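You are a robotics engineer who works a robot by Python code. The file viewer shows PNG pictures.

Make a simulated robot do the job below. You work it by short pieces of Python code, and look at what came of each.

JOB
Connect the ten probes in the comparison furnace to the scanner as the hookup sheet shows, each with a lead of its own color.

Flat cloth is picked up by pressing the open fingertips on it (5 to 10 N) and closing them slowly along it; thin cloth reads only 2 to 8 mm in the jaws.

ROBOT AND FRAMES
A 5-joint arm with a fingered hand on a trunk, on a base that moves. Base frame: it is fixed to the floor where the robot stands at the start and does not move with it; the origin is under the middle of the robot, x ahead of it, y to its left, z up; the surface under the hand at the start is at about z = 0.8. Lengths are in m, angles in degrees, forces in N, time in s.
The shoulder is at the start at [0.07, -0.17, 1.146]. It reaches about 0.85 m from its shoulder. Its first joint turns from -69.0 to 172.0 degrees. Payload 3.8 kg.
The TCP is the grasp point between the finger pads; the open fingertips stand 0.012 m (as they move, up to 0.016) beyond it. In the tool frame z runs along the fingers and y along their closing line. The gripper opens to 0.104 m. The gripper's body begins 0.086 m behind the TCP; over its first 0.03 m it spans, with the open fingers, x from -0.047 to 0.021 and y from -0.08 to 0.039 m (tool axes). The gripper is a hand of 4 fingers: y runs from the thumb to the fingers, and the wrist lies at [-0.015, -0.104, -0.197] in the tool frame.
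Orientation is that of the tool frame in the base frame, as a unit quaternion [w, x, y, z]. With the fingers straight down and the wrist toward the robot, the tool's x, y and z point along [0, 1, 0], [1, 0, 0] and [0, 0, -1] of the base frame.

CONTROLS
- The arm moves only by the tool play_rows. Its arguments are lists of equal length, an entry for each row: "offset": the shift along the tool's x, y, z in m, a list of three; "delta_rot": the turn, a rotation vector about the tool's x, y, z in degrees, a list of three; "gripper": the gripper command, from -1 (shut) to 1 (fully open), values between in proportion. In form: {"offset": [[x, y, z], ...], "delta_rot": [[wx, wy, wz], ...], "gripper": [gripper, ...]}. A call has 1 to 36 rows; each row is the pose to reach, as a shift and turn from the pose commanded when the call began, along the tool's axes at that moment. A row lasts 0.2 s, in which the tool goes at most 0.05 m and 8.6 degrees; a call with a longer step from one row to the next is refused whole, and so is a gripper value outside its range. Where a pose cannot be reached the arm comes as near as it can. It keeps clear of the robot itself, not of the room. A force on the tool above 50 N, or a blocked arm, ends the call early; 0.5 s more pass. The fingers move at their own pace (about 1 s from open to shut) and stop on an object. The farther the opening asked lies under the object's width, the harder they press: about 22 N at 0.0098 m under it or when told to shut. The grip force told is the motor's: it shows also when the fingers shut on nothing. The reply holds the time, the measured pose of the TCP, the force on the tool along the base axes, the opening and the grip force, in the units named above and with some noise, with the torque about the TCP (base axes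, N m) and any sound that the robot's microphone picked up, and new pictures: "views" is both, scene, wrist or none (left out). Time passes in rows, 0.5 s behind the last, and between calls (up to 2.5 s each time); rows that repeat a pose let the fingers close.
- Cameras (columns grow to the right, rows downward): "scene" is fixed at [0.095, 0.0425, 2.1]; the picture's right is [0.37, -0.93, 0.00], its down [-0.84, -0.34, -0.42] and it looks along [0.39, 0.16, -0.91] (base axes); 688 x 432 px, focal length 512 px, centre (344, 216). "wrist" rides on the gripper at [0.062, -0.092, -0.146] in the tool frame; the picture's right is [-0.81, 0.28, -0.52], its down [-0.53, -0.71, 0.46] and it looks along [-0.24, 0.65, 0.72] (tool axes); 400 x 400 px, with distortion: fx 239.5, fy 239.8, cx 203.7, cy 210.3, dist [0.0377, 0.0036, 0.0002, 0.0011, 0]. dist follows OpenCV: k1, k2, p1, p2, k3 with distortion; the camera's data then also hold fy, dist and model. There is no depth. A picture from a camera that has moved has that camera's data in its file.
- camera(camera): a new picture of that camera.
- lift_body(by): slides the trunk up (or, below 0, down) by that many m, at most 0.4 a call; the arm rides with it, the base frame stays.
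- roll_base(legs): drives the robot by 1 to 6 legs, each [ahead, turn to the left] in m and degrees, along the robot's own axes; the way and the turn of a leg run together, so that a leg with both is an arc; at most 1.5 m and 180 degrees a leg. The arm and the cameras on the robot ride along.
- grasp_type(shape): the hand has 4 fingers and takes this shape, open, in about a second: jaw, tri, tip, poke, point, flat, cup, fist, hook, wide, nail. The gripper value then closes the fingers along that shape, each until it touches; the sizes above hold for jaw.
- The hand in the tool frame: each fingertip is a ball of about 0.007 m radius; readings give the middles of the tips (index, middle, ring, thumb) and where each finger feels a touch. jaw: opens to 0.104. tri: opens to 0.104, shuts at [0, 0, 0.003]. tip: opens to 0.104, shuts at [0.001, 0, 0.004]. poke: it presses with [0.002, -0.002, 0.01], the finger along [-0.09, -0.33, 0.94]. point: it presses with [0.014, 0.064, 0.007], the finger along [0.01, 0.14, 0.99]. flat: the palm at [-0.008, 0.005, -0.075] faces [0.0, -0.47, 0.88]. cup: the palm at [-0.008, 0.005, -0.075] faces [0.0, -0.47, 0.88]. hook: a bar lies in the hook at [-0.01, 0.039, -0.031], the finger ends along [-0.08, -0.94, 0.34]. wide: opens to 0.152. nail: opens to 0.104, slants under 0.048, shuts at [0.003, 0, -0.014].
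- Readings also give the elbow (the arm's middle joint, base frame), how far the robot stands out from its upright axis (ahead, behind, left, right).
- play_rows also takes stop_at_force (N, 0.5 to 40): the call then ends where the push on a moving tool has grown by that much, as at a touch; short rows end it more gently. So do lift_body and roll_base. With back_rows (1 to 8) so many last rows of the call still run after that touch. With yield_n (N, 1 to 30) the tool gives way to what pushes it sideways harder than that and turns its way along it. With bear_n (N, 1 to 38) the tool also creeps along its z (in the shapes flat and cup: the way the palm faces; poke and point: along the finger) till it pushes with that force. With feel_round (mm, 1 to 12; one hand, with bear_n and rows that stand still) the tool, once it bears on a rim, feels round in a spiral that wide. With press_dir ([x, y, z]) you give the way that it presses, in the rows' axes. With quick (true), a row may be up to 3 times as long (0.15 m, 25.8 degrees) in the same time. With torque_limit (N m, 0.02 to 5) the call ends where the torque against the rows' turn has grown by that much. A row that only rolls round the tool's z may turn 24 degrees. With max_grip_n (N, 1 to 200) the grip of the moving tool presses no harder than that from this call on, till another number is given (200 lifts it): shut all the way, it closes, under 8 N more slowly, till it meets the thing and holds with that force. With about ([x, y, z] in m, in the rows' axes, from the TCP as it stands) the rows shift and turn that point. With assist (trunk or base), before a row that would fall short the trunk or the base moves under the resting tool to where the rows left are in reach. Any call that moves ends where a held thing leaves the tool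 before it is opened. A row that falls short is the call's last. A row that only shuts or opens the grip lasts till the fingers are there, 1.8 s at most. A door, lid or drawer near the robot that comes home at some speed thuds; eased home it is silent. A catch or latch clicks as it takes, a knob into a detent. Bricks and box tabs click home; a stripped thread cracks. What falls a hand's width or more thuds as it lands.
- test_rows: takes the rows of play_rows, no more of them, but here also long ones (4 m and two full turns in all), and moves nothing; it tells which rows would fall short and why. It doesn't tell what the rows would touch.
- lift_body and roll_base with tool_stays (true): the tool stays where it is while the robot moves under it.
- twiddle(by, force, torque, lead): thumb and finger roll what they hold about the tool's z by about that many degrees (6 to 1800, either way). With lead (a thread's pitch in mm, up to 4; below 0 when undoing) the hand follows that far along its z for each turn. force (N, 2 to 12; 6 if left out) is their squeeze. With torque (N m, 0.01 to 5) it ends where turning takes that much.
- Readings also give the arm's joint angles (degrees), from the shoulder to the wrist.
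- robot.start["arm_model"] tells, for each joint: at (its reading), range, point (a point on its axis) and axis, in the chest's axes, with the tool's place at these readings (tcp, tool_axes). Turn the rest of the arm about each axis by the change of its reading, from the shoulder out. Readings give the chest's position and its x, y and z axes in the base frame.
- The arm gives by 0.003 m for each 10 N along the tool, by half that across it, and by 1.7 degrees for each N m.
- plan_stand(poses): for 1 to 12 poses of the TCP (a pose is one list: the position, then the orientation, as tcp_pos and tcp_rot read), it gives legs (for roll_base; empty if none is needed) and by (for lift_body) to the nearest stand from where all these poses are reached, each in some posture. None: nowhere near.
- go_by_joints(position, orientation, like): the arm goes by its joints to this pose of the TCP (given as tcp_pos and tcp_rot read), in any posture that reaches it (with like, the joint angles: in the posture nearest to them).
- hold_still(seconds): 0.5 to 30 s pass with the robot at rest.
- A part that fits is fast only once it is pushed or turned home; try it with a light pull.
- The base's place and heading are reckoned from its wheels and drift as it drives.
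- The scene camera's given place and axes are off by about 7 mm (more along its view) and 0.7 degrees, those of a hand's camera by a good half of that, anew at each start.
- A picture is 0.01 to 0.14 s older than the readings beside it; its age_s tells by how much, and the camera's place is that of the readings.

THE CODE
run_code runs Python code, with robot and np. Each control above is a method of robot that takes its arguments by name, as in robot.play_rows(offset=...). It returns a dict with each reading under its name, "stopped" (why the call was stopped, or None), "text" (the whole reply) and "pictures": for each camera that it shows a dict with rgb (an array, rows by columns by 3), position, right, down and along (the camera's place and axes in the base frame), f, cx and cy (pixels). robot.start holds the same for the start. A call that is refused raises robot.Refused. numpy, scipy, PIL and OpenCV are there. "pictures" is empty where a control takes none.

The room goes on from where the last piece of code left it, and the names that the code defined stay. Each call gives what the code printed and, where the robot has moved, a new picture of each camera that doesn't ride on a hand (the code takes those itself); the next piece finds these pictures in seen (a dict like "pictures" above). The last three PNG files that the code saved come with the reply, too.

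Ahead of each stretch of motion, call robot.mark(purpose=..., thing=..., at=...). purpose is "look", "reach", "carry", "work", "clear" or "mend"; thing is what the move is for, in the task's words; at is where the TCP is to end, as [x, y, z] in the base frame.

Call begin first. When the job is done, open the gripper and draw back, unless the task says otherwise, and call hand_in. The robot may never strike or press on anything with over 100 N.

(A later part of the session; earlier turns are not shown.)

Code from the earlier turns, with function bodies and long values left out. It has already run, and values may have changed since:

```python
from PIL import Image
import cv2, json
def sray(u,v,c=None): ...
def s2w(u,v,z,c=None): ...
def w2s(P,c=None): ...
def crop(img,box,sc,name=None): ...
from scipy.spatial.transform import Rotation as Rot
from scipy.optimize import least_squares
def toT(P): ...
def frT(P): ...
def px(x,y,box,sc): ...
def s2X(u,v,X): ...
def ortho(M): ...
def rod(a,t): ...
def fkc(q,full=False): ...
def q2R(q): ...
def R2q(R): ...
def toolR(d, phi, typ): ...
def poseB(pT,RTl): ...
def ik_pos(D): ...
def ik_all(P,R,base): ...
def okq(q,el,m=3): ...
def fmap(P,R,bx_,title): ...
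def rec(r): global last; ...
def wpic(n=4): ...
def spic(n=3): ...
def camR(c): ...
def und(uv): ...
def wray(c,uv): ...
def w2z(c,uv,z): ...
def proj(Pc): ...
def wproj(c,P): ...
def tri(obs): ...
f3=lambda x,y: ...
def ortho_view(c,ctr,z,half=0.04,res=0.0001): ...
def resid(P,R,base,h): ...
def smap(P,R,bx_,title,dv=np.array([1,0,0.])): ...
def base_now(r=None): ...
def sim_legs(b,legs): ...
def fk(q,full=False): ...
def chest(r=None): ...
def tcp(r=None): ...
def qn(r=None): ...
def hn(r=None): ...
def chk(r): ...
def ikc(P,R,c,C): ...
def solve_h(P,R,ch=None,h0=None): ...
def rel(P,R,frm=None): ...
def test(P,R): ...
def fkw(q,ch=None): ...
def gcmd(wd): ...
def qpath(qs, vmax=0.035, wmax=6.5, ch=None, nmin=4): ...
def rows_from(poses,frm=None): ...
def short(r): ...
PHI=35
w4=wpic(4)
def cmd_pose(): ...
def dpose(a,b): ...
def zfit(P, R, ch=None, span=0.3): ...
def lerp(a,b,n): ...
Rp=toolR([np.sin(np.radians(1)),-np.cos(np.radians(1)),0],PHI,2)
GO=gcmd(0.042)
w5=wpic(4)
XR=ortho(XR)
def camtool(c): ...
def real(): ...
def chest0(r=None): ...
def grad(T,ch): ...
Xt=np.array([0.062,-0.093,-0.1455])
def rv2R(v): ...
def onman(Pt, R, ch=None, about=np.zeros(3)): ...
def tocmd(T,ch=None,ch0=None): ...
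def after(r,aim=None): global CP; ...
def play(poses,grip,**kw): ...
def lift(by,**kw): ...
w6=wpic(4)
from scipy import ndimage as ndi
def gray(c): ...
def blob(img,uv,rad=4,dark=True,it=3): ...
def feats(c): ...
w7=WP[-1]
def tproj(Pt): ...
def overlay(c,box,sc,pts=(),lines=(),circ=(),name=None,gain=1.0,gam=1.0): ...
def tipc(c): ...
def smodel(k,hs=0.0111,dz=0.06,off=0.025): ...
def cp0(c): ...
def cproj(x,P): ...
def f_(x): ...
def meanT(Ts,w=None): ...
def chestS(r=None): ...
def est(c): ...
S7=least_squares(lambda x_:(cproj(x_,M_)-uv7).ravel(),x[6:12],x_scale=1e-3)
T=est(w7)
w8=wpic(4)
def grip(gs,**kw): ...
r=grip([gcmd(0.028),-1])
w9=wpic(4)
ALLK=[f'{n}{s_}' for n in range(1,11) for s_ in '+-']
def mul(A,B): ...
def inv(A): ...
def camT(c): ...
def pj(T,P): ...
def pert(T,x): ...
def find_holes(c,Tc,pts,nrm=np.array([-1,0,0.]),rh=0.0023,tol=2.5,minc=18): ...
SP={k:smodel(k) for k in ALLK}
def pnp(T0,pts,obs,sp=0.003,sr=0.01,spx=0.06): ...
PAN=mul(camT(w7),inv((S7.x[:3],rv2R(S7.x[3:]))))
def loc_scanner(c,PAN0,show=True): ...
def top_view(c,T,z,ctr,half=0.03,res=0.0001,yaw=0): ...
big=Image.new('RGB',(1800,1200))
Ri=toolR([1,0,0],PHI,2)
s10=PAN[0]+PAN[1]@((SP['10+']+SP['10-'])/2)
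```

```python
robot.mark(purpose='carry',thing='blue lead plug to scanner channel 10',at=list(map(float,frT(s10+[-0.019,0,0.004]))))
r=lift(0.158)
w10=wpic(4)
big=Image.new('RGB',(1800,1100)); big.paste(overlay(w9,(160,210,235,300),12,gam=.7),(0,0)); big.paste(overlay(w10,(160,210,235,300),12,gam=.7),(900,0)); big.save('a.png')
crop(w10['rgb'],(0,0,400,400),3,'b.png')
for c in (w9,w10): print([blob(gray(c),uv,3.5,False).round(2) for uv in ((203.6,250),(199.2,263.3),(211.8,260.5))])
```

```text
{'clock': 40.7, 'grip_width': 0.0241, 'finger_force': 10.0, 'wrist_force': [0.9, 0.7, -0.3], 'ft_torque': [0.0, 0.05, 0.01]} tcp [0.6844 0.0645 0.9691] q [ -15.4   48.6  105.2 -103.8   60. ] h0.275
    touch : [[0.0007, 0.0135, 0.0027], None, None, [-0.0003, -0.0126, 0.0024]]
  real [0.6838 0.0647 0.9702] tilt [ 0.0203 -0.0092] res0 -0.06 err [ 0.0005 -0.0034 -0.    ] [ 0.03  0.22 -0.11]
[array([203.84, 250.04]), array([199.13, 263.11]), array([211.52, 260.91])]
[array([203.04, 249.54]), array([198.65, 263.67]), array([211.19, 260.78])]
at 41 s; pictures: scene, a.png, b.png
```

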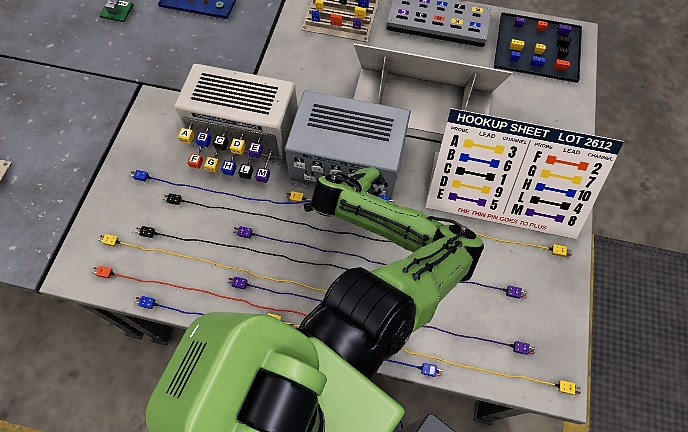

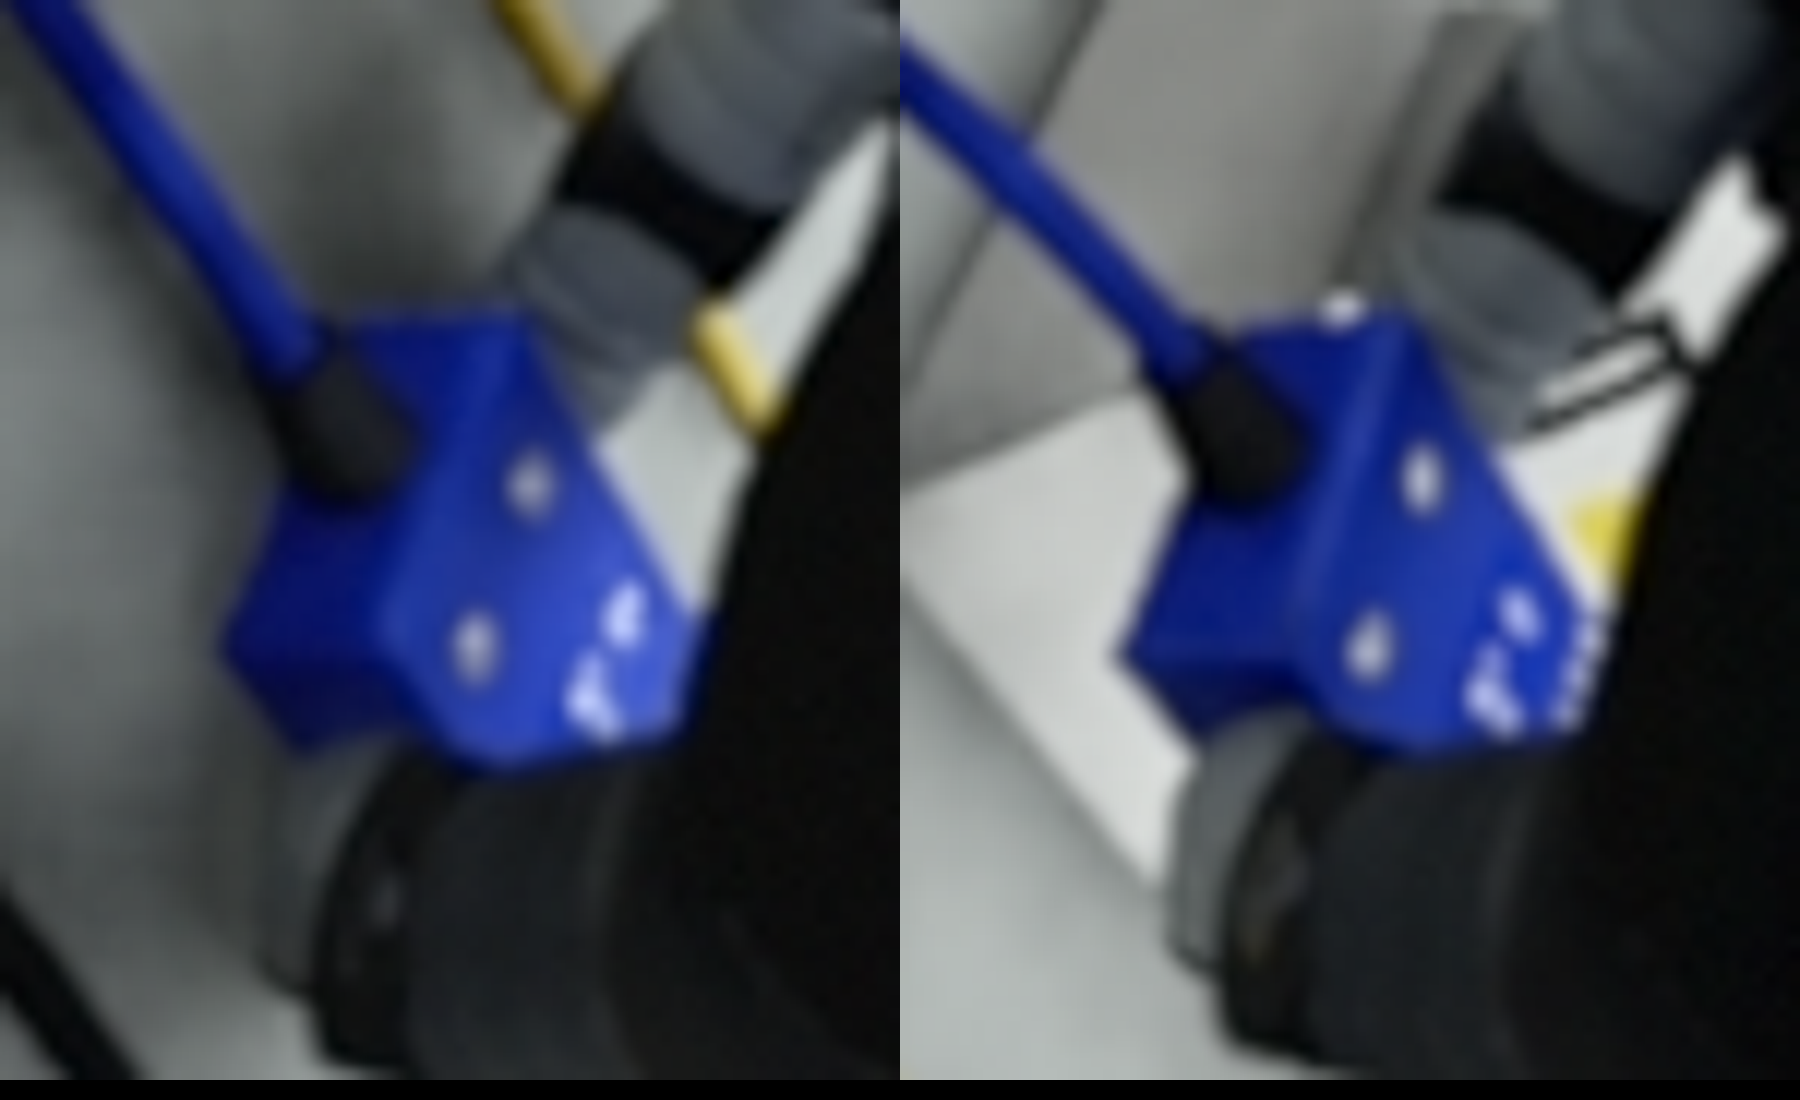

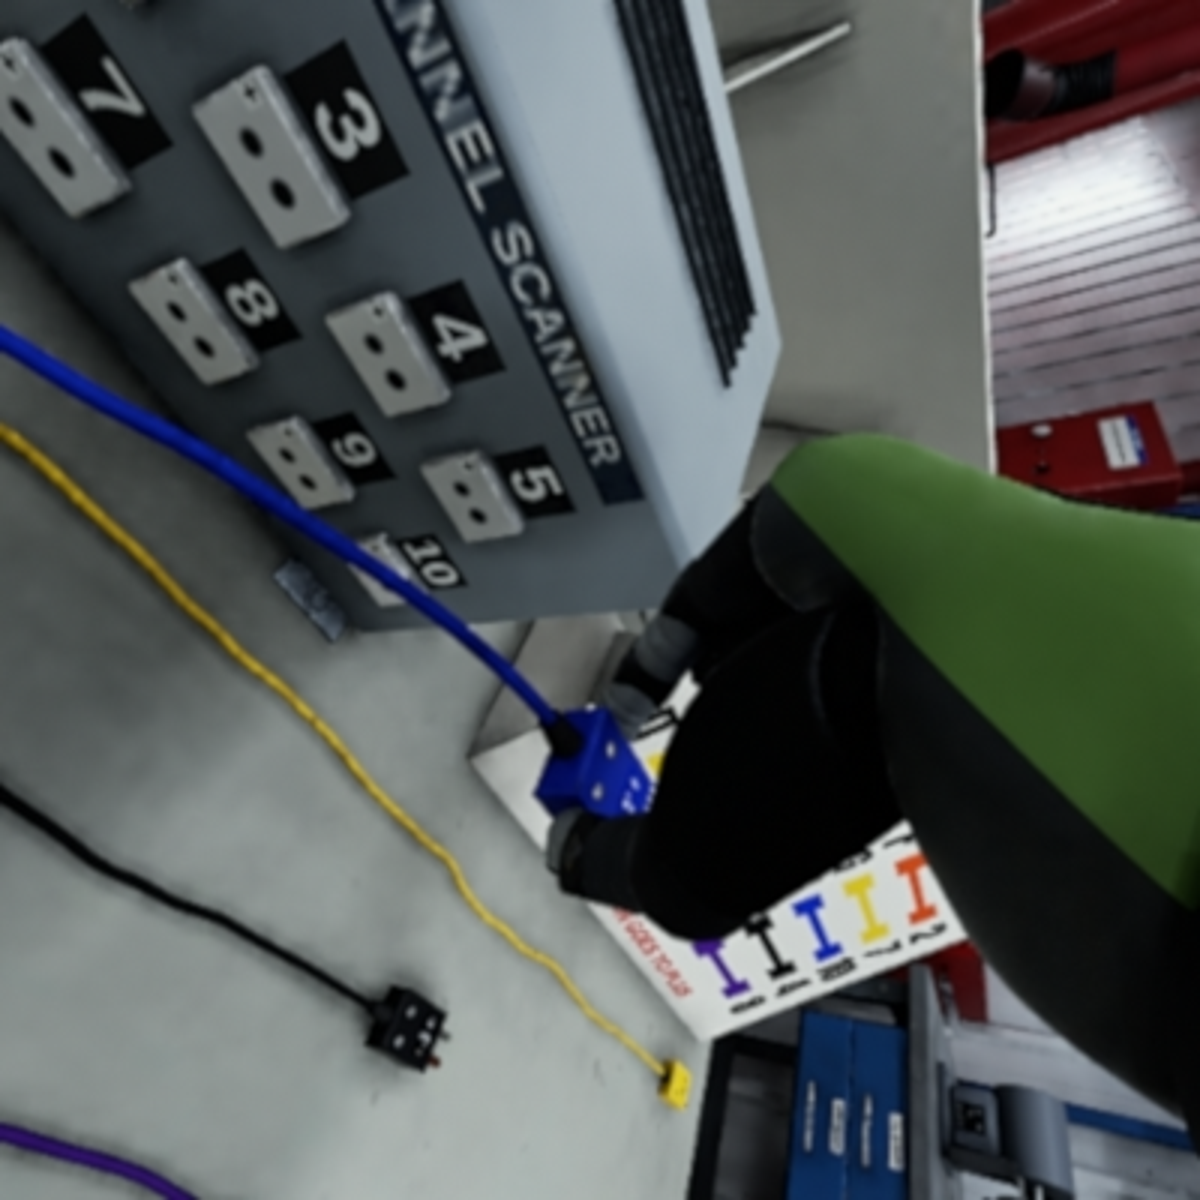

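```python
PD=dict(L=0.035,W=0.025,H=0.0127,r=0.0008,sx=-0.026,sy=0.0059,sz=0.0002,bl=0.012,br0=0.0040,br1=0.0026)
def plug_edges(Tp,D=PD,n=9):
    # Tp: plug pose in the camera frame. Returns sample points (camera frame), tangents and kinds
    p_,R=Tp; cam=-R.T@p_; L,W,H,r=D['L'],D['W'],D['H'],D['r']; hs=np.array([L,W,H])/2; ctr=np.array([-L/2,0,0]); out=[]
    for ax in range(3):
        o1,o2=[i for i in range(3) if i!=ax]
        for s1 in(-1,1):
            for s2 in(-1,1):
                v1=s1*(cam-ctr)[o1]>hs[o1]; v2=s2*(cam-ctr)[o2]>hs[o2]
                if not(v1 or v2): continue
                m={0:13,1:9,2:4}[ax]; t=np.linspace(-1,1,m)*(hs[ax]-0.0025); P=np.tile(ctr,(m,1)); P[:,ax]+=t; P[:,o1]+=s1*(hs[o1]-r); P[:,o2]+=s2*(hs[o2]-r)
                e=np.eye(3)[ax]; dg=np.zeros(3); dg[o1]=s1; dg[o2]=s2; dg/=2**.5
                if v1 and v2: P=P+r*dg; kind='in'
                else:
                    nn=np.cross(P-cam,e); nn/=np.linalg.norm(nn,axis=1)[:,None]; nn*=np.sign(nn@dg)[:,None]; P=P+r*nn; kind='sil'
                out+=[(q,e,kind,(ax,s1,s2)) for q in P]
    for t in np.linspace(0.15,0.85,6):
        c_=np.array([-L-t*D['bl'],0,0]); e=np.array([1.,0,0]); nn=np.cross(c_-cam,e); nn/=np.linalg.norm(nn); rr=D['br0']+(D['br1']-D['br0'])*t
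        out+=[(c_+s_*rr*nn,e+s_*nn*(D['br0']-D['br1'])/D['bl'],'boot',(9,s_,0)) for s_ in(-1,1)]
    return out
def screws(D=PD): return np.array([[D['sx'],D['sy'],D['H']/2+D['sz']],[D['sx'],-D['sy'],D['H']/2+D['sz']]])
def tf(T,P): return np.asarray(P)@T[1].T+T[0]
def draw_plug(c,Tp,box=None,sc=12,name=None,extra=(),gam=.7):
    E=plug_edges(Tp); uv=proj(tf(Tp,[e[0] for e in E])); ctr=proj(tf(Tp,[-0.0175,0,0]))
    box=box or (int(ctr[0])-38,int(ctr[1])-42,int(ctr[0])+37,int(ctr[1])+42)
    pins=[proj(tf(Tp,[[0,s_*.00555,0],[.015,s_*.00555,0]])) for s_ in(1,-1)]
    return overlay(c,box,sc,pts=list(uv)+list(proj(tf(Tp,screws())))+list(extra),lines=pins,name=name,gam=gam)
def Rz(a): return Rot.from_euler('z',a,degrees=True).as_matrix()
Tp0=(np.array([-0.0812,-0.2553,-0.032-0.0065]),Rz(-89.4))
big=Image.new('RGB',(1800,1010))
big.paste(draw_plug(w5,mul(inv(w5['Tpan']),Tp0)),(0,0)); big.paste(draw_plug(w8,mul(inv(w8['Tpan']),Tp0)),(900,0)); big.save('a.png')
big.paste(draw_plug(w7,mul(inv(w7['Tpan']),Tp0)),(0,0)); big.paste(draw_plug(w9,mul(inv(w9['Tpan']),(Tp0[0]+[-0.0038,0,0],Tp0[1]))),(900,0)); big.save('b.png')
```

```text
at 41 s; pictures: a.png, b.png
```

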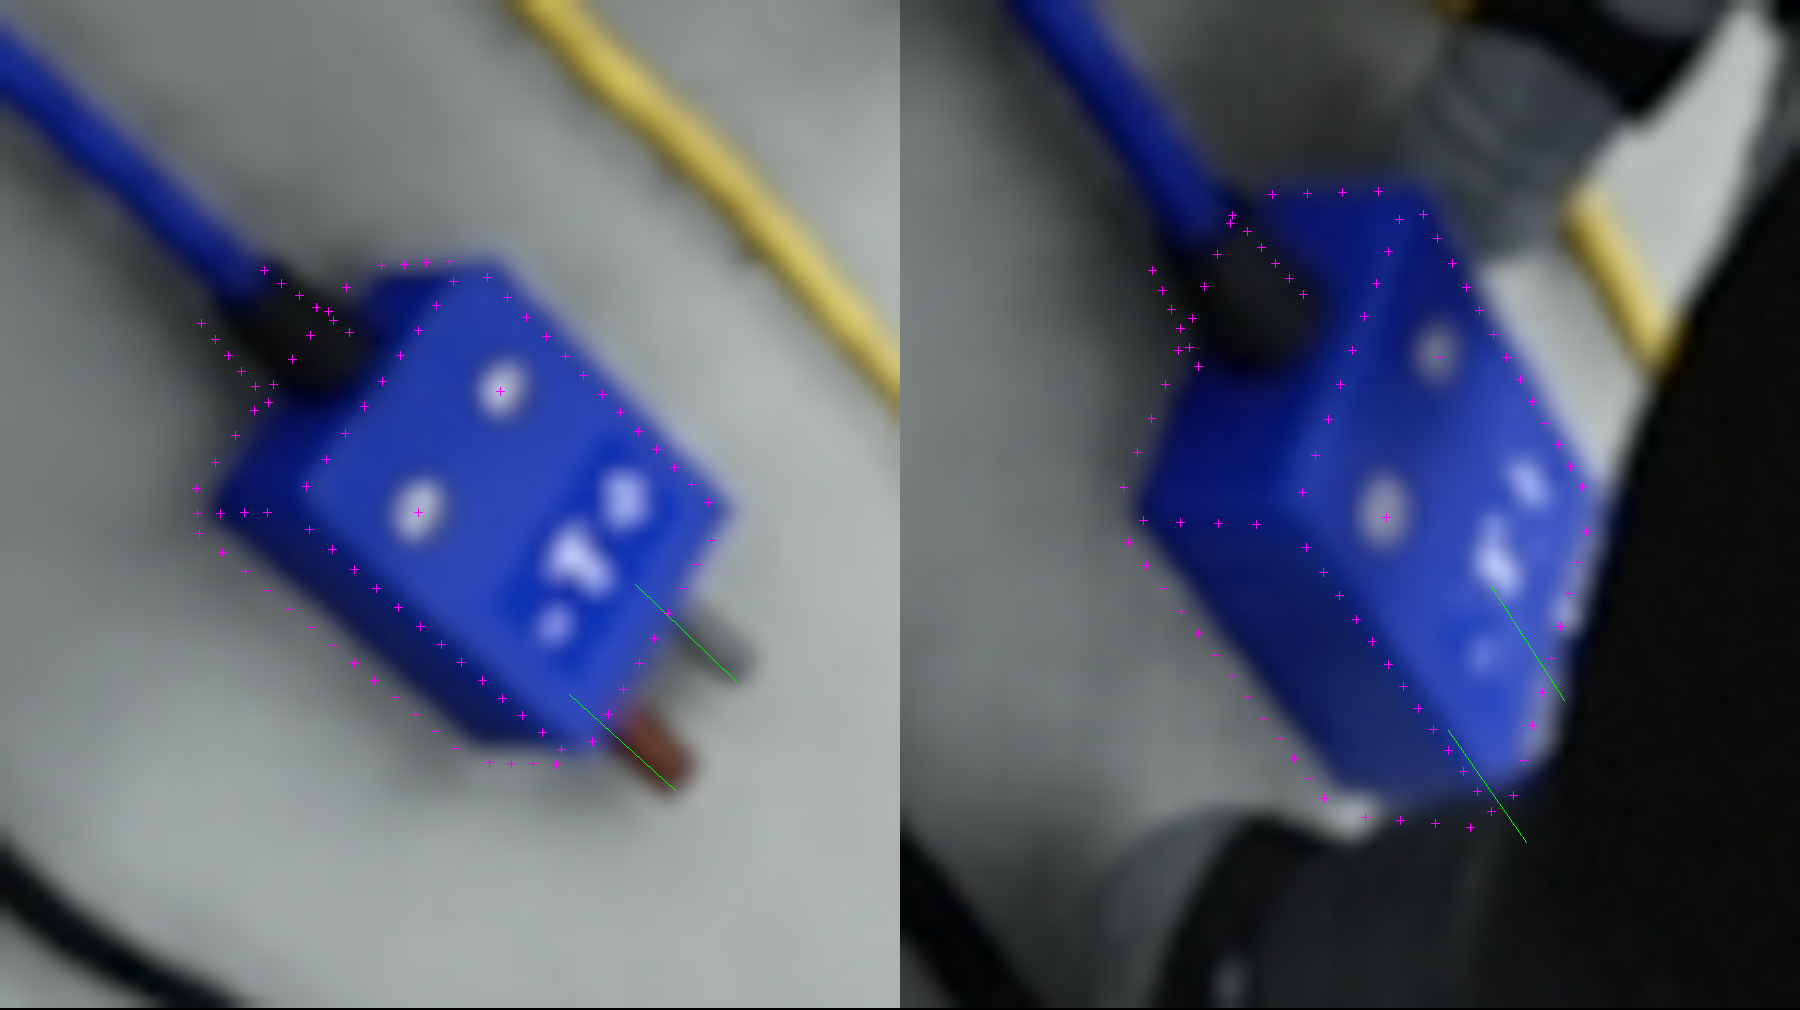

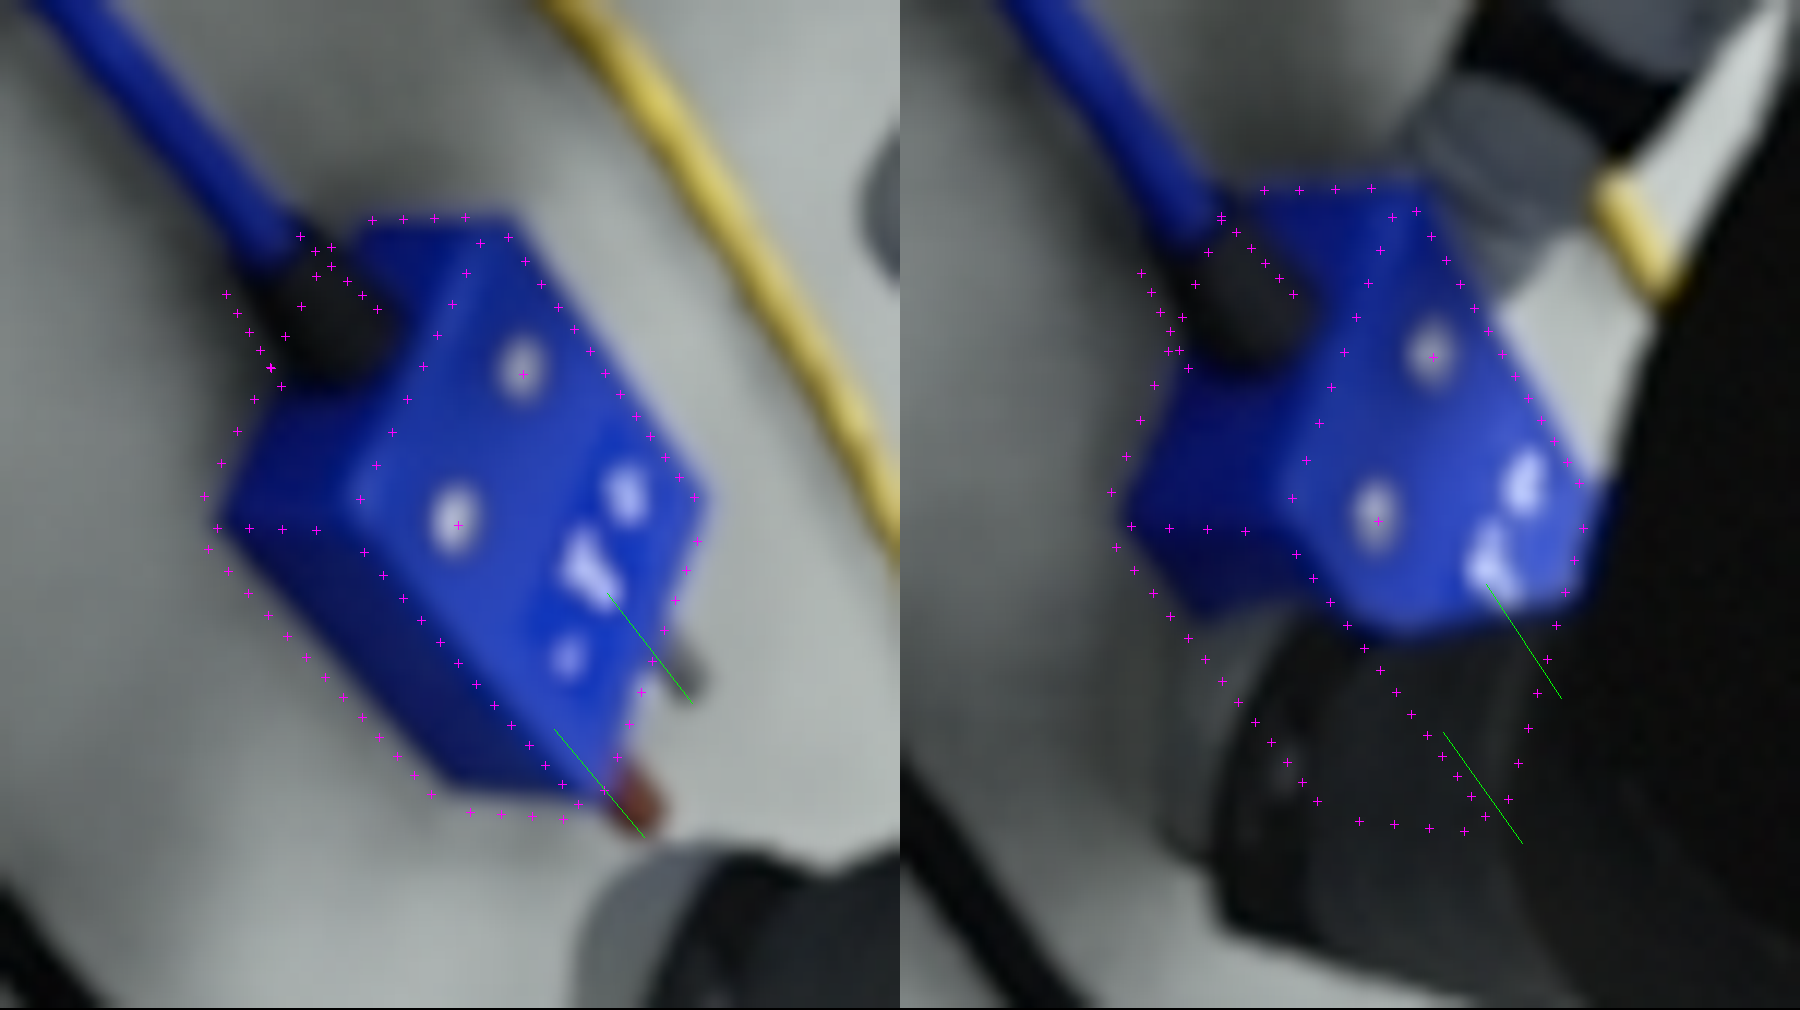

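```python
def edge_meas(c,Tp,D=PD,srch=2.5,mask=None,skip=()):
    E=plug_edges(Tp,D); P=tf(Tp,[e[0] for e in E]); Tn=np.array([e[1] for e in E])@Tp[1].T
    uv=proj(P); tg=proj(P+Tn*1e-4)-uv; tg/=np.linalg.norm(tg,axis=1)[:,None]; nr=np.c_[-tg[:,1],tg[:,0]]
    img=np.asarray(c['rgb'],np.float32); s_=np.arange(-4,4.01,.25); res=[]
    bt=proj(tf(Tp,[[-D['L']-t,0,0] for t in np.linspace(0,0.04,21)])); br=0.004*240/tf(Tp,[-D['L'],0,0])[2]
    for i,e in enumerate(E):
        if e[3] in skip or e[2] in skip: continue
        if min(uv[i])<6 or max(uv[i])>393: continue
        if mask is not None and mask[int(round(uv[i,1])),int(round(uv[i,0]))]: continue
        if e[2]!='boot' and np.linalg.norm(bt-uv[i],axis=1).min()<br+2 and (-Tp[1].T@Tp[0])[0]<-D['L']+0.01: continue
        g_=uv[i]+s_[:,None,None]*nr[i]+np.array([-1,0,1])[None,:,None]*tg[i]
        I=cv2.remap(img,g_[...,0].astype(np.float32),g_[...,1].astype(np.float32),cv2.INTER_CUBIC).mean(1)
        dI=ndi.gaussian_filter1d(I,1.5,axis=0,order=1)*4; m=np.linalg.norm(dI,axis=1)
        pk=[j for j in range(3,len(m)-3) if m[j]>=m[j-1] and m[j]>=m[j+1] and abs(s_[j])<=srch]
        if not pk: continue
        j=max(pk,key=lambda j:m[j]*np.exp(-.5*(s_[j]/(srch*.7))**2))
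        if m[j]<7: continue
        off=s_[j]+.25*.5*(m[j-1]-m[j+1])/(m[j-1]-2*m[j]+m[j+1]-1e-9)
        res.append((i,uv[i]+off*nr[i],nr[i],min(1,m[j]/30)*(0.5 if e[2]=='in' else 1)))
    return res
def screw_meas(c,Tp,col,D=PD,mask=None,tol=2.5):
    img=np.asarray(c['rgb'],float); out=[]
    G=img[...,2] if col in('y','r') else (img[...,1] if col in('p','b') else img.mean(2))
    for i,P in enumerate(tf(Tp,screws(D))):
        uv=proj(P)
        if min(uv)<6 or max(uv)>393 or (mask is not None and mask[int(uv[1]),int(uv[0])]): continue
        b=blob(G,uv,max(3,0.0031*240/P[2]),False)
        if np.all(np.isfinite(b)) and np.linalg.norm(b-uv)<tol: out.append((i,b))
    return out
def plug_res(Tp,em,sm_,D=PD,Tref=None):
    E=plug_edges(Tref or Tp,D); uv=proj(tf(Tp,[e[0] for e in E])); su=proj(tf(Tp,screws(D)))
    return np.r_[[w_*(uv[i]-m)@n for i,m,n,w_ in em],np.array([1.5*(su[i]-b) for i,b in sm_]).ravel()]
def polymask(pts,grow=0):
    m=np.zeros((400,400),np.uint8); cv2.fillPoly(m,[np.round(np.array(pts)).astype(np.int32)],1)
    return ndi.binary_dilation(m,iterations=grow) if grow else m>0
MOPEN=polymask([(175,292),(184,283),(198,285),(213,280),(218,255),(230,232),(260,200),(399,200),(399,399),(175,399)],2)
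vs=[w4,w5,w6,w7,w8]; keys=['L','W','H','r','sx','sy','br0','br1']
xp=np.r_[Tp0[0],np.radians(-89.4),[PD[k] for k in keys]]
for it in range(4):
    D=dict(PD,**dict(zip(keys,xp[4:]))); T_=(xp[:3],Rz(np.degrees(xp[3])))
    ms=[(mul(inv(c['Tpan']),T_),edge_meas(c,mul(inv(c['Tpan']),T_),D,3 if it==0 else 1.5,MOPEN),screw_meas(c,mul(inv(c['Tpan']),T_),'b',D)) for c in vs]
    def f_(x_):
        D_=dict(PD,**dict(zip(keys,x_[4:]))); T_=(x_[:3],Rz(np.degrees(x_[3])))
        return np.concatenate([plug_res(mul(inv(c['Tpan']),T_),m[1],m[2],D_,m[0]) for c,m in zip(vs,ms)])
    S=least_squares(f_,xp,x_scale=1e-3,loss='soft_l1',f_scale=.3); xp=S.x; print(np.std(S.fun).round(3),xp[:3],np.degrees(xp[3]),dict(zip(keys,(xp[4:]*1000).round(2))))
D=dict(PD,**dict(zip(keys,xp[4:]))); PDn=D
for c,m in zip(vs,ms):
    E=plug_edges(m[0],D); uv=proj(tf(m[0],[e[0] for e in E])); ctr=proj(tf(m[0],[-.0175,0,0])); g_={}
    for i,mm,n,w_ in m[1]: g_.setdefault(E[i][3],[]).append((mm-uv[i])@n*np.sign((uv[i]-ctr)@n))
    print({k:round(float(np.median(v)),2) for k,v in g_.items()})
```

```text
0.31 [-0.0799 -0.2543 -0.0385] -89.41585446274036 {'L': np.float64(31.48), 'W': np.float64(22.92), 'H': np.float64(9.92), 'r': np.float64(-3.69), 'sx': np.float64(-23.8), 'sy': np.float64(5.97), 'br0': np.float64(4.77), 'br1': np.float64(2.98)}
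0.214 [-0.08   -0.2541 -0.0385] -89.5175033010995 {'L': np.float64(30.99), 'W': np.float64(22.69), 'H': np.float64(9.91), 'r': np.float64(-3.97), 'sx': np.float64(-23.6), 'sy': np.float64(5.98), 'br0': np.float64(4.68), 'br1': np.float64(3.14)}
0.197 [-0.08   -0.2542 -0.0386] -89.5404562804029 {'L': np.float64(30.91), 'W': np.float64(22.71), 'H': np.float64(9.93), 'r': np.float64(-3.97), 'sx': np.float64(-23.58), 'sy': np.float64(5.98), 'br0': np.float64(4.63), 'br1': np.float64(3.18)}
0.197 [-0.08   -0.2541 -0.0385] -89.5505764072432 {'L': np.float64(30.9), 'W': np.float64(22.7), 'H': np.float64(9.92), 'r': np.float64(-3.97), 'sx': np.float64(-23.57), 'sy': np.float64(5.98), 'br0': np.float64(4.61), 'br1': np.float64(3.19)}
{(0, -1, -1): 0.11, (0, -1, 1): 0.08, (0, 1, 1): 0.23, (1, -1, -1): 0.56, (1, -1, 1): 1.56, (1, 1, 1): 0.26, (2, -1, -1): 0.05, (2, -1, 1): -0.21, (2, 1, -1): -0.24, (9, -1, 0): -0.05, (9, 1, 0): -0.19}
{(0, -1, -1): 0.2, (0, -1, 1): 0.05, (0, 1, 1): 0.19, (1, -1, -1): 0.52, (1, -1, 1): 1.5, (1, 1, 1): 0.15, (2, -1, -1): -0.07, (2, -1, 1): -0.36, (2, 1, -1): -0.09, (9, -1, 0): 0.02, (9, 1, 0): -0.13}
{(0, -1, -1): -0.08, (0, -1, 1): -0.01, (0, 1, 1): 0.03, (1, -1, -1): 0.14, (1, -1, 1): -0.22, (1, 1, 1): -0.12, (2, -1, -1): -0.04, (2, -1, 1): -0.08, (2, 1, -1): -0.1, (9, -1, 0): 0.04, (9, 1, 0): 0.01}
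{(0, -1, -1): -0.02, (0, -1, 1): 0.06, (0, 1, 1): -0.04, (1, -1, -1): 0.24, (1, -1, 1): -0.29, (1, 1, 1): -0.3, (2, -1, -1): 0.22, (2, -1, 1): -0.23, (2, 1, -1): -0.07, (9, -1, 0): 0.05, (9, 1, 0): 0.13}
{(0, -1, -1): -0.2, (0, -1, 1): -0.19, (0, 1, 1): -0.12, (1, -1, -1): 0.14, (1, -1, 1): -0.38, (2, -1, -1): 0.12, (2, -1, 1): 0.51, (9, -1, 0): 0.15, (9, 1, 0): 0.24}
at 41 s; pictures: none, as the robot has not moved
```

```python
for rr in (0.0,0.001):
    PD['r']=rr; keys=['L','W','H','sx','sy','sz','br0','br1']
    xp=np.r_[Tp0[0]+[0.0005,0,0.0005],np.radians(-89.4),[PD[k] for k in keys]]
    for it in range(4):
        D=dict(PD,**dict(zip(keys,xp[4:]))); T_=(xp[:3],Rz(np.degrees(xp[3])))
        ms=[(mul(inv(c['Tpan']),T_),edge_meas(c,mul(inv(c['Tpan']),T_),D,3 if it==0 else 2,MOPEN),screw_meas(c,mul(inv(c['Tpan']),T_),'b',D)) for c in vs]
        S=least_squares(f_,xp,x_scale=1e-3,loss='soft_l1',f_scale=.3); xp=S.x
    print(np.std(S.fun).round(3),xp[:3],np.degrees(xp[3]),dict(zip(keys,(xp[4:]*1000).round(2).tolist())))
    for c,m in zip(vs,ms):
        E=plug_edges(m[0],D); uv=proj(tf(m[0],[e[0] for e in E])); ctr=proj(tf(m[0],[-.0175,0,0])); g_={}
        for i,mm,n,w_ in m[1]: g_.setdefault(E[i][3],[]).append((mm-uv[i])@n*np.sign((uv[i]-ctr)@n))
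        print({k:round(float(np.median(v)),2) for k,v in g_.items()})
# triangulate pin tips
big=Image.new('RGB',(1800,1010))
PDs=dict(PD); PD.update(D); T_=(xp[:3],Rz(np.degrees(xp[3])))
big.paste(draw_plug(w5,mul(inv(w5['Tpan']),T_)),(0,0)); big.paste(draw_plug(w7,mul(inv(w7['Tpan']),T_)),(900,0)); big.save('a.png')
```

```text
0.222 [-0.0799 -0.2553 -0.0386] -89.49438162780919 {'L': 33.32, 'W': 24.88, 'H': 12.19, 'sx': -24.62, 'sy': 5.98, 'sz': -1.14, 'br0': 4.56, 'br1': 2.95}
{(0, -1, -1): 0.0, (0, -1, 1): 0.2, (0, 1, 1): 0.18, (1, -1, -1): 0.23, (1, -1, 1): 1.73, (1, 1, 1): 0.25, (2, -1, -1): -0.27, (2, -1, 1): -0.24, (2, 1, -1): -0.27, (9, -1, 0): -0.16, (9, 1, 0): -0.11}
{(0, -1, -1): 0.02, (0, -1, 1): 0.16, (0, 1, 1): 0.14, (1, -1, -1): 0.18, (1, -1, 1): 1.72, (1, 1, 1): 0.27, (2, -1, -1): 0.91, (2, -1, 1): -0.39, (2, 1, -1): -0.1, (9, -1, 0): -0.08, (9, 1, 0): -0.05}
{(0, -1, -1): -0.05, (0, -1, 1): 0.09, (0, 1, 1): 0.06, (1, -1, -1): 0.11, (1, -1, 1): -0.41, (1, 1, 1): -0.16, (2, -1, -1): 0.08, (2, -1, 1): -0.15, (2, 1, -1): -0.18, (9, -1, 0): 0.05, (9, 1, 0): 0.01}
{(0, -1, -1): 0.03, (0, -1, 1): 0.15, (0, 1, 1): -0.01, (1, -1, -1): 0.13, (1, -1, 1): -0.44, (1, 1, 1): -0.3, (2, -1, -1): 0.13, (2, -1, 1): -0.28, (2, 1, -1): -0.11, (9, -1, 0): 0.03, (9, 1, 0): 0.14}
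{(0, -1, -1): -0.08, (0, -1, 1): -0.11, (0, 1, 1): -0.08, (1, -1, -1): 0.07, (1, -1, 1): -0.54, (2, -1, -1): -0.09, (2, -1, 1): 0.41, (9, -1, 0): 0.13, (9, 1, 0): 0.35}
0.229 [-0.0798 -0.2557 -0.0386] -89.46342241886526 {'L': 33.94, 'W': 25.44, 'H': 12.75, 'sx': -24.91, 'sy': 5.98, 'sz': -1.42, 'br0': 4.56, 'br1': 2.89}
{(0, -1, -1): -0.02, (0, -1, 1): 0.21, (0, 1, 1): 0.14, (1, -1, -1): 0.15, (1, -1, 1): 1.72, (1, 1, 1): 0.35, (2, -1, -1): -0.29, (2, -1, 1): -0.25, (2, 1, -1): -0.28, (9, -1, 0): -0.06, (9, 1, 0): -0.12}
{(0, -1, -1): -0.02, (0, -1, 1): 0.17, (0, 1, 1): 0.11, (1, -1, -1): 0.14, (1, -1, 1): 1.65, (1, 1, 1): 0.23, (2, -1, -1): 0.98, (2, -1, 1): -0.39, (2, 1, -1): -0.11, (9, -1, 0): -0.04, (9, 1, 0): -0.08}
{(0, -1, -1): -0.03, (0, -1, 1): 0.09, (0, 1, 1): 0.05, (1, -1, -1): 0.11, (1, -1, 1): -0.42, (1, 1, 1): -0.15, (2, -1, -1): 0.14, (2, -1, 1): -0.16, (2, 1, -1): -0.22, (9, -1, 0): 0.05, (9, 1, 0): 0.01}
{(0, -1, -1): 0.04, (0, -1, 1): 0.16, (0, 1, 1): 0.02, (1, -1, -1): 0.15, (1, -1, 1): -0.48, (1, 1, 1): -0.29, (2, -1, -1): 0.42, (2, -1, 1): -0.3, (2, 1, -1): -0.12, (9, -1, 0): -0.01, (9, 1, 0): 0.16}
{(0, -1, -1): -0.05, (0, -1, 1): -0.11, (0, 1, 1): -0.05, (1, -1, -1): 0.08, (1, -1, 1): -0.6, (2, -1, -1): -0.1, (2, -1, 1): 0.36, (9, -1, 0): 0.09, (9, 1, 0): 0.34}
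at 41 s; pictures: a.png
```

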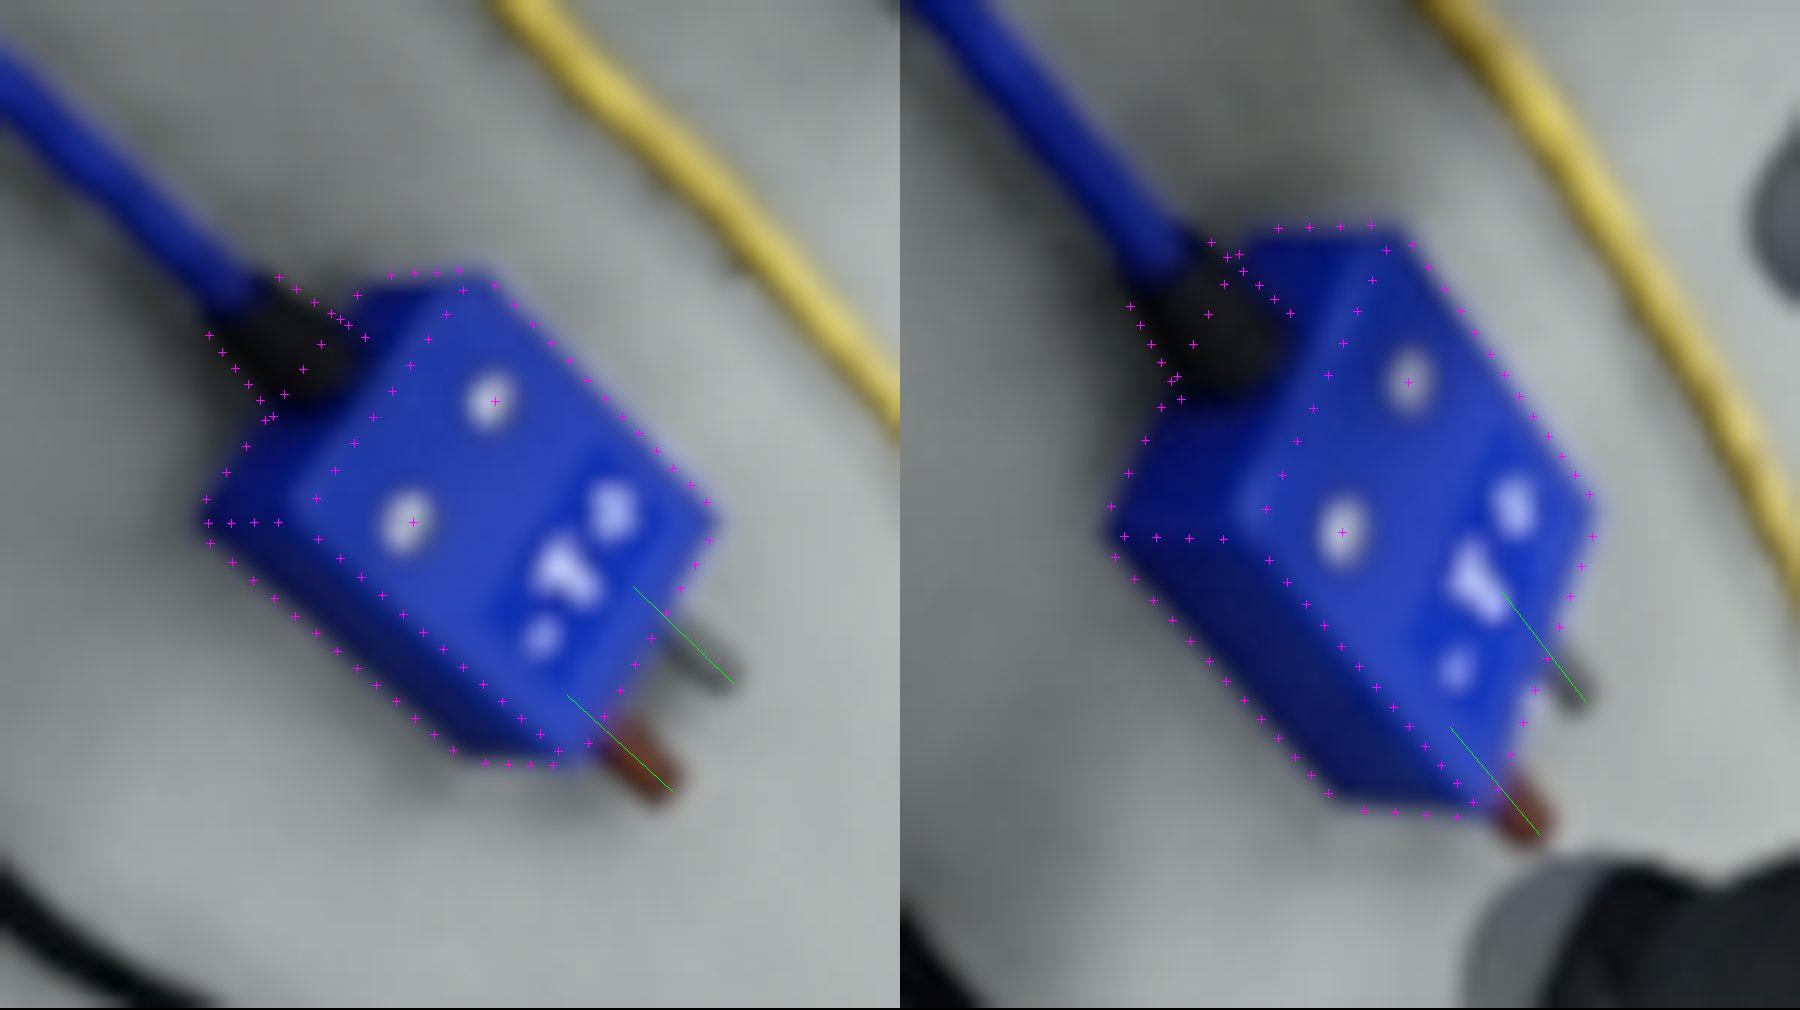

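```python
PD.update(L=0.034,W=0.0254,H=0.0127,r=0.001,sx=-0.0256,sy=0.006,sz=-0.0007,br0=0.00456,br1=0.0029)
SKIP=((1,-1,1),)
MII=polymask([(180,300),(182,276),(185,271.5),(192.5,268.2),(199,271),(206,272.5),(217,270.5),(221,255.5),(226,240.5),(235,229),(260,200),(399,200),(399,399),(180,399)],2)
def fit_plug(c,Tpar,T0,col,mode='flat',mask=None,sp=0.002,sr=3,srch=(3.5,2.5,1.5,1.5),ws=0.5,piv=np.array([-0.019,0,0])):
    # Tpar: parent frame in the camera frame; T0: plug in the parent frame
    pv=tf(T0,piv); sp=np.broadcast_to(sp,3); sr=np.radians(np.broadcast_to(sr,3))
    def mk(x_):
        if mode=='flat': R=rv2R([0,0,x_[2]])@T0[1]; return pv+[x_[0],x_[1],0]-R@piv,R
        R=T0[1]@rv2R(x_[3:]); return pv+T0[1]@x_[:3]-R@piv,R
    x_=np.zeros(3 if mode=='flat' else 6); sg=np.array([.01,.01,.3]) if mode=='flat' else np.r_[sp,sr]
    for sh in srch:
        Tr=mul(Tpar,mk(x_)); em=edge_meas(c,Tr,PD,sh,mask,SKIP); sm_=screw_meas(c,Tr,col,PD,mask,max(sh,2))
        def f(y):
            e=plug_res(mul(Tpar,mk(y)),em,sm_,PD,Tr); e[len(em):]*=ws; return np.r_[e/0.3,y/sg]
        S=least_squares(f,x_,x_scale=1e-3,loss='soft_l1',f_scale=1.0); x_=S.x
    cov=np.linalg.inv(S.jac.T@S.jac); T=mk(x_)
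    return T,dict(n=len(em),ns=len(sm_),rms=round(float(np.std(S.fun[:len(em)])*.3),2),sd=np.sqrt(np.diag(cov)),x=x_)
TOOLinCAM=inv((Xt,XR))
def showT(T,ref):
    return 'tips',tf(T,[.015,0,0]),'mid',tf(T,[-.019,0,0]),'rot(roll,pitch,yaw)',Rot.from_matrix(ref.T@T[1]).as_rotvec(degrees=True).round(2)
RII=toolR([1,0,0],PHI,2).T
T8,i8=fit_plug(w8,inv(w8['Tpan']),T_,'b',mask=MOPEN); print(T8[0],i8)
T9,i9=fit_plug(w9,inv(w9['Tpan']),(T_[0]+[-.0038,0,0],T_[1]),'b',mask=MII); print(T9[0],i9)
H9=mul((Xt,XR),mul(inv(w9['Tpan']),T9)); print(*showT(H9,RII))
for c in (w9,w10):
    H,i_=fit_plug(c,TOOLinCAM,H9,'b','free',MII,sp=0.0007,sr=3); print(*showT(H,RII),i_)
big.paste(draw_plug(w9,mul(TOOLinCAM,H9)),(0,0)); big.paste(draw_plug(w10,mul(TOOLinCAM,H)),(900,0)); big.save('a.png')
```

```text
[-0.0798 -0.2556 -0.0386] {'n': 55, 'ns': 2, 'rms': 0.1, 'sd': array([0.0001, 0.0002, 0.0061]), 'x': array([ 0.   ,  0.   , -0.001])}
[-0.0841 -0.2557 -0.0386] {'n': 41, 'ns': 2, 'rms': 0.13, 'sd': array([0.0001, 0.0002, 0.0072]), 'x': array([-0.0002, -0.    , -0.0126])}
tips [-0.0277 -0.0037  0.0268] mid [ 0.0002 -0.0035  0.0073] rot(roll,pitch,yaw) [ 0.14  0.01 -0.32]
tips [-0.0273 -0.0036  0.0268] mid [ 0.0003 -0.0036  0.0071] rot(roll,pitch,yaw) [0.4  0.5  0.01] {'n': 41, 'ns': 2, 'rms': 0.13, 'sd': array([0.0005, 0.0004, 0.0004, 0.0143, 0.0196, 0.0204]), 'x': array([-0.0002, -0.0001,  0.0001,  0.0046,  0.0087,  0.0056])}
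tips [-0.0271 -0.0023  0.0277] mid [ 0.0004 -0.0034  0.0077] rot(roll,pitch,yaw) [0.12 1.11 1.76] {'n': 40, 'ns': 2, 'rms': 0.14, 'sd': array([0.0004, 0.0004, 0.0003, 0.014 , 0.0121, 0.0116]), 'x': array([ 0.0001,  0.0002, -0.0004, -0.0004,  0.0193,  0.0362])}
at 41 s; pictures: a.png
```

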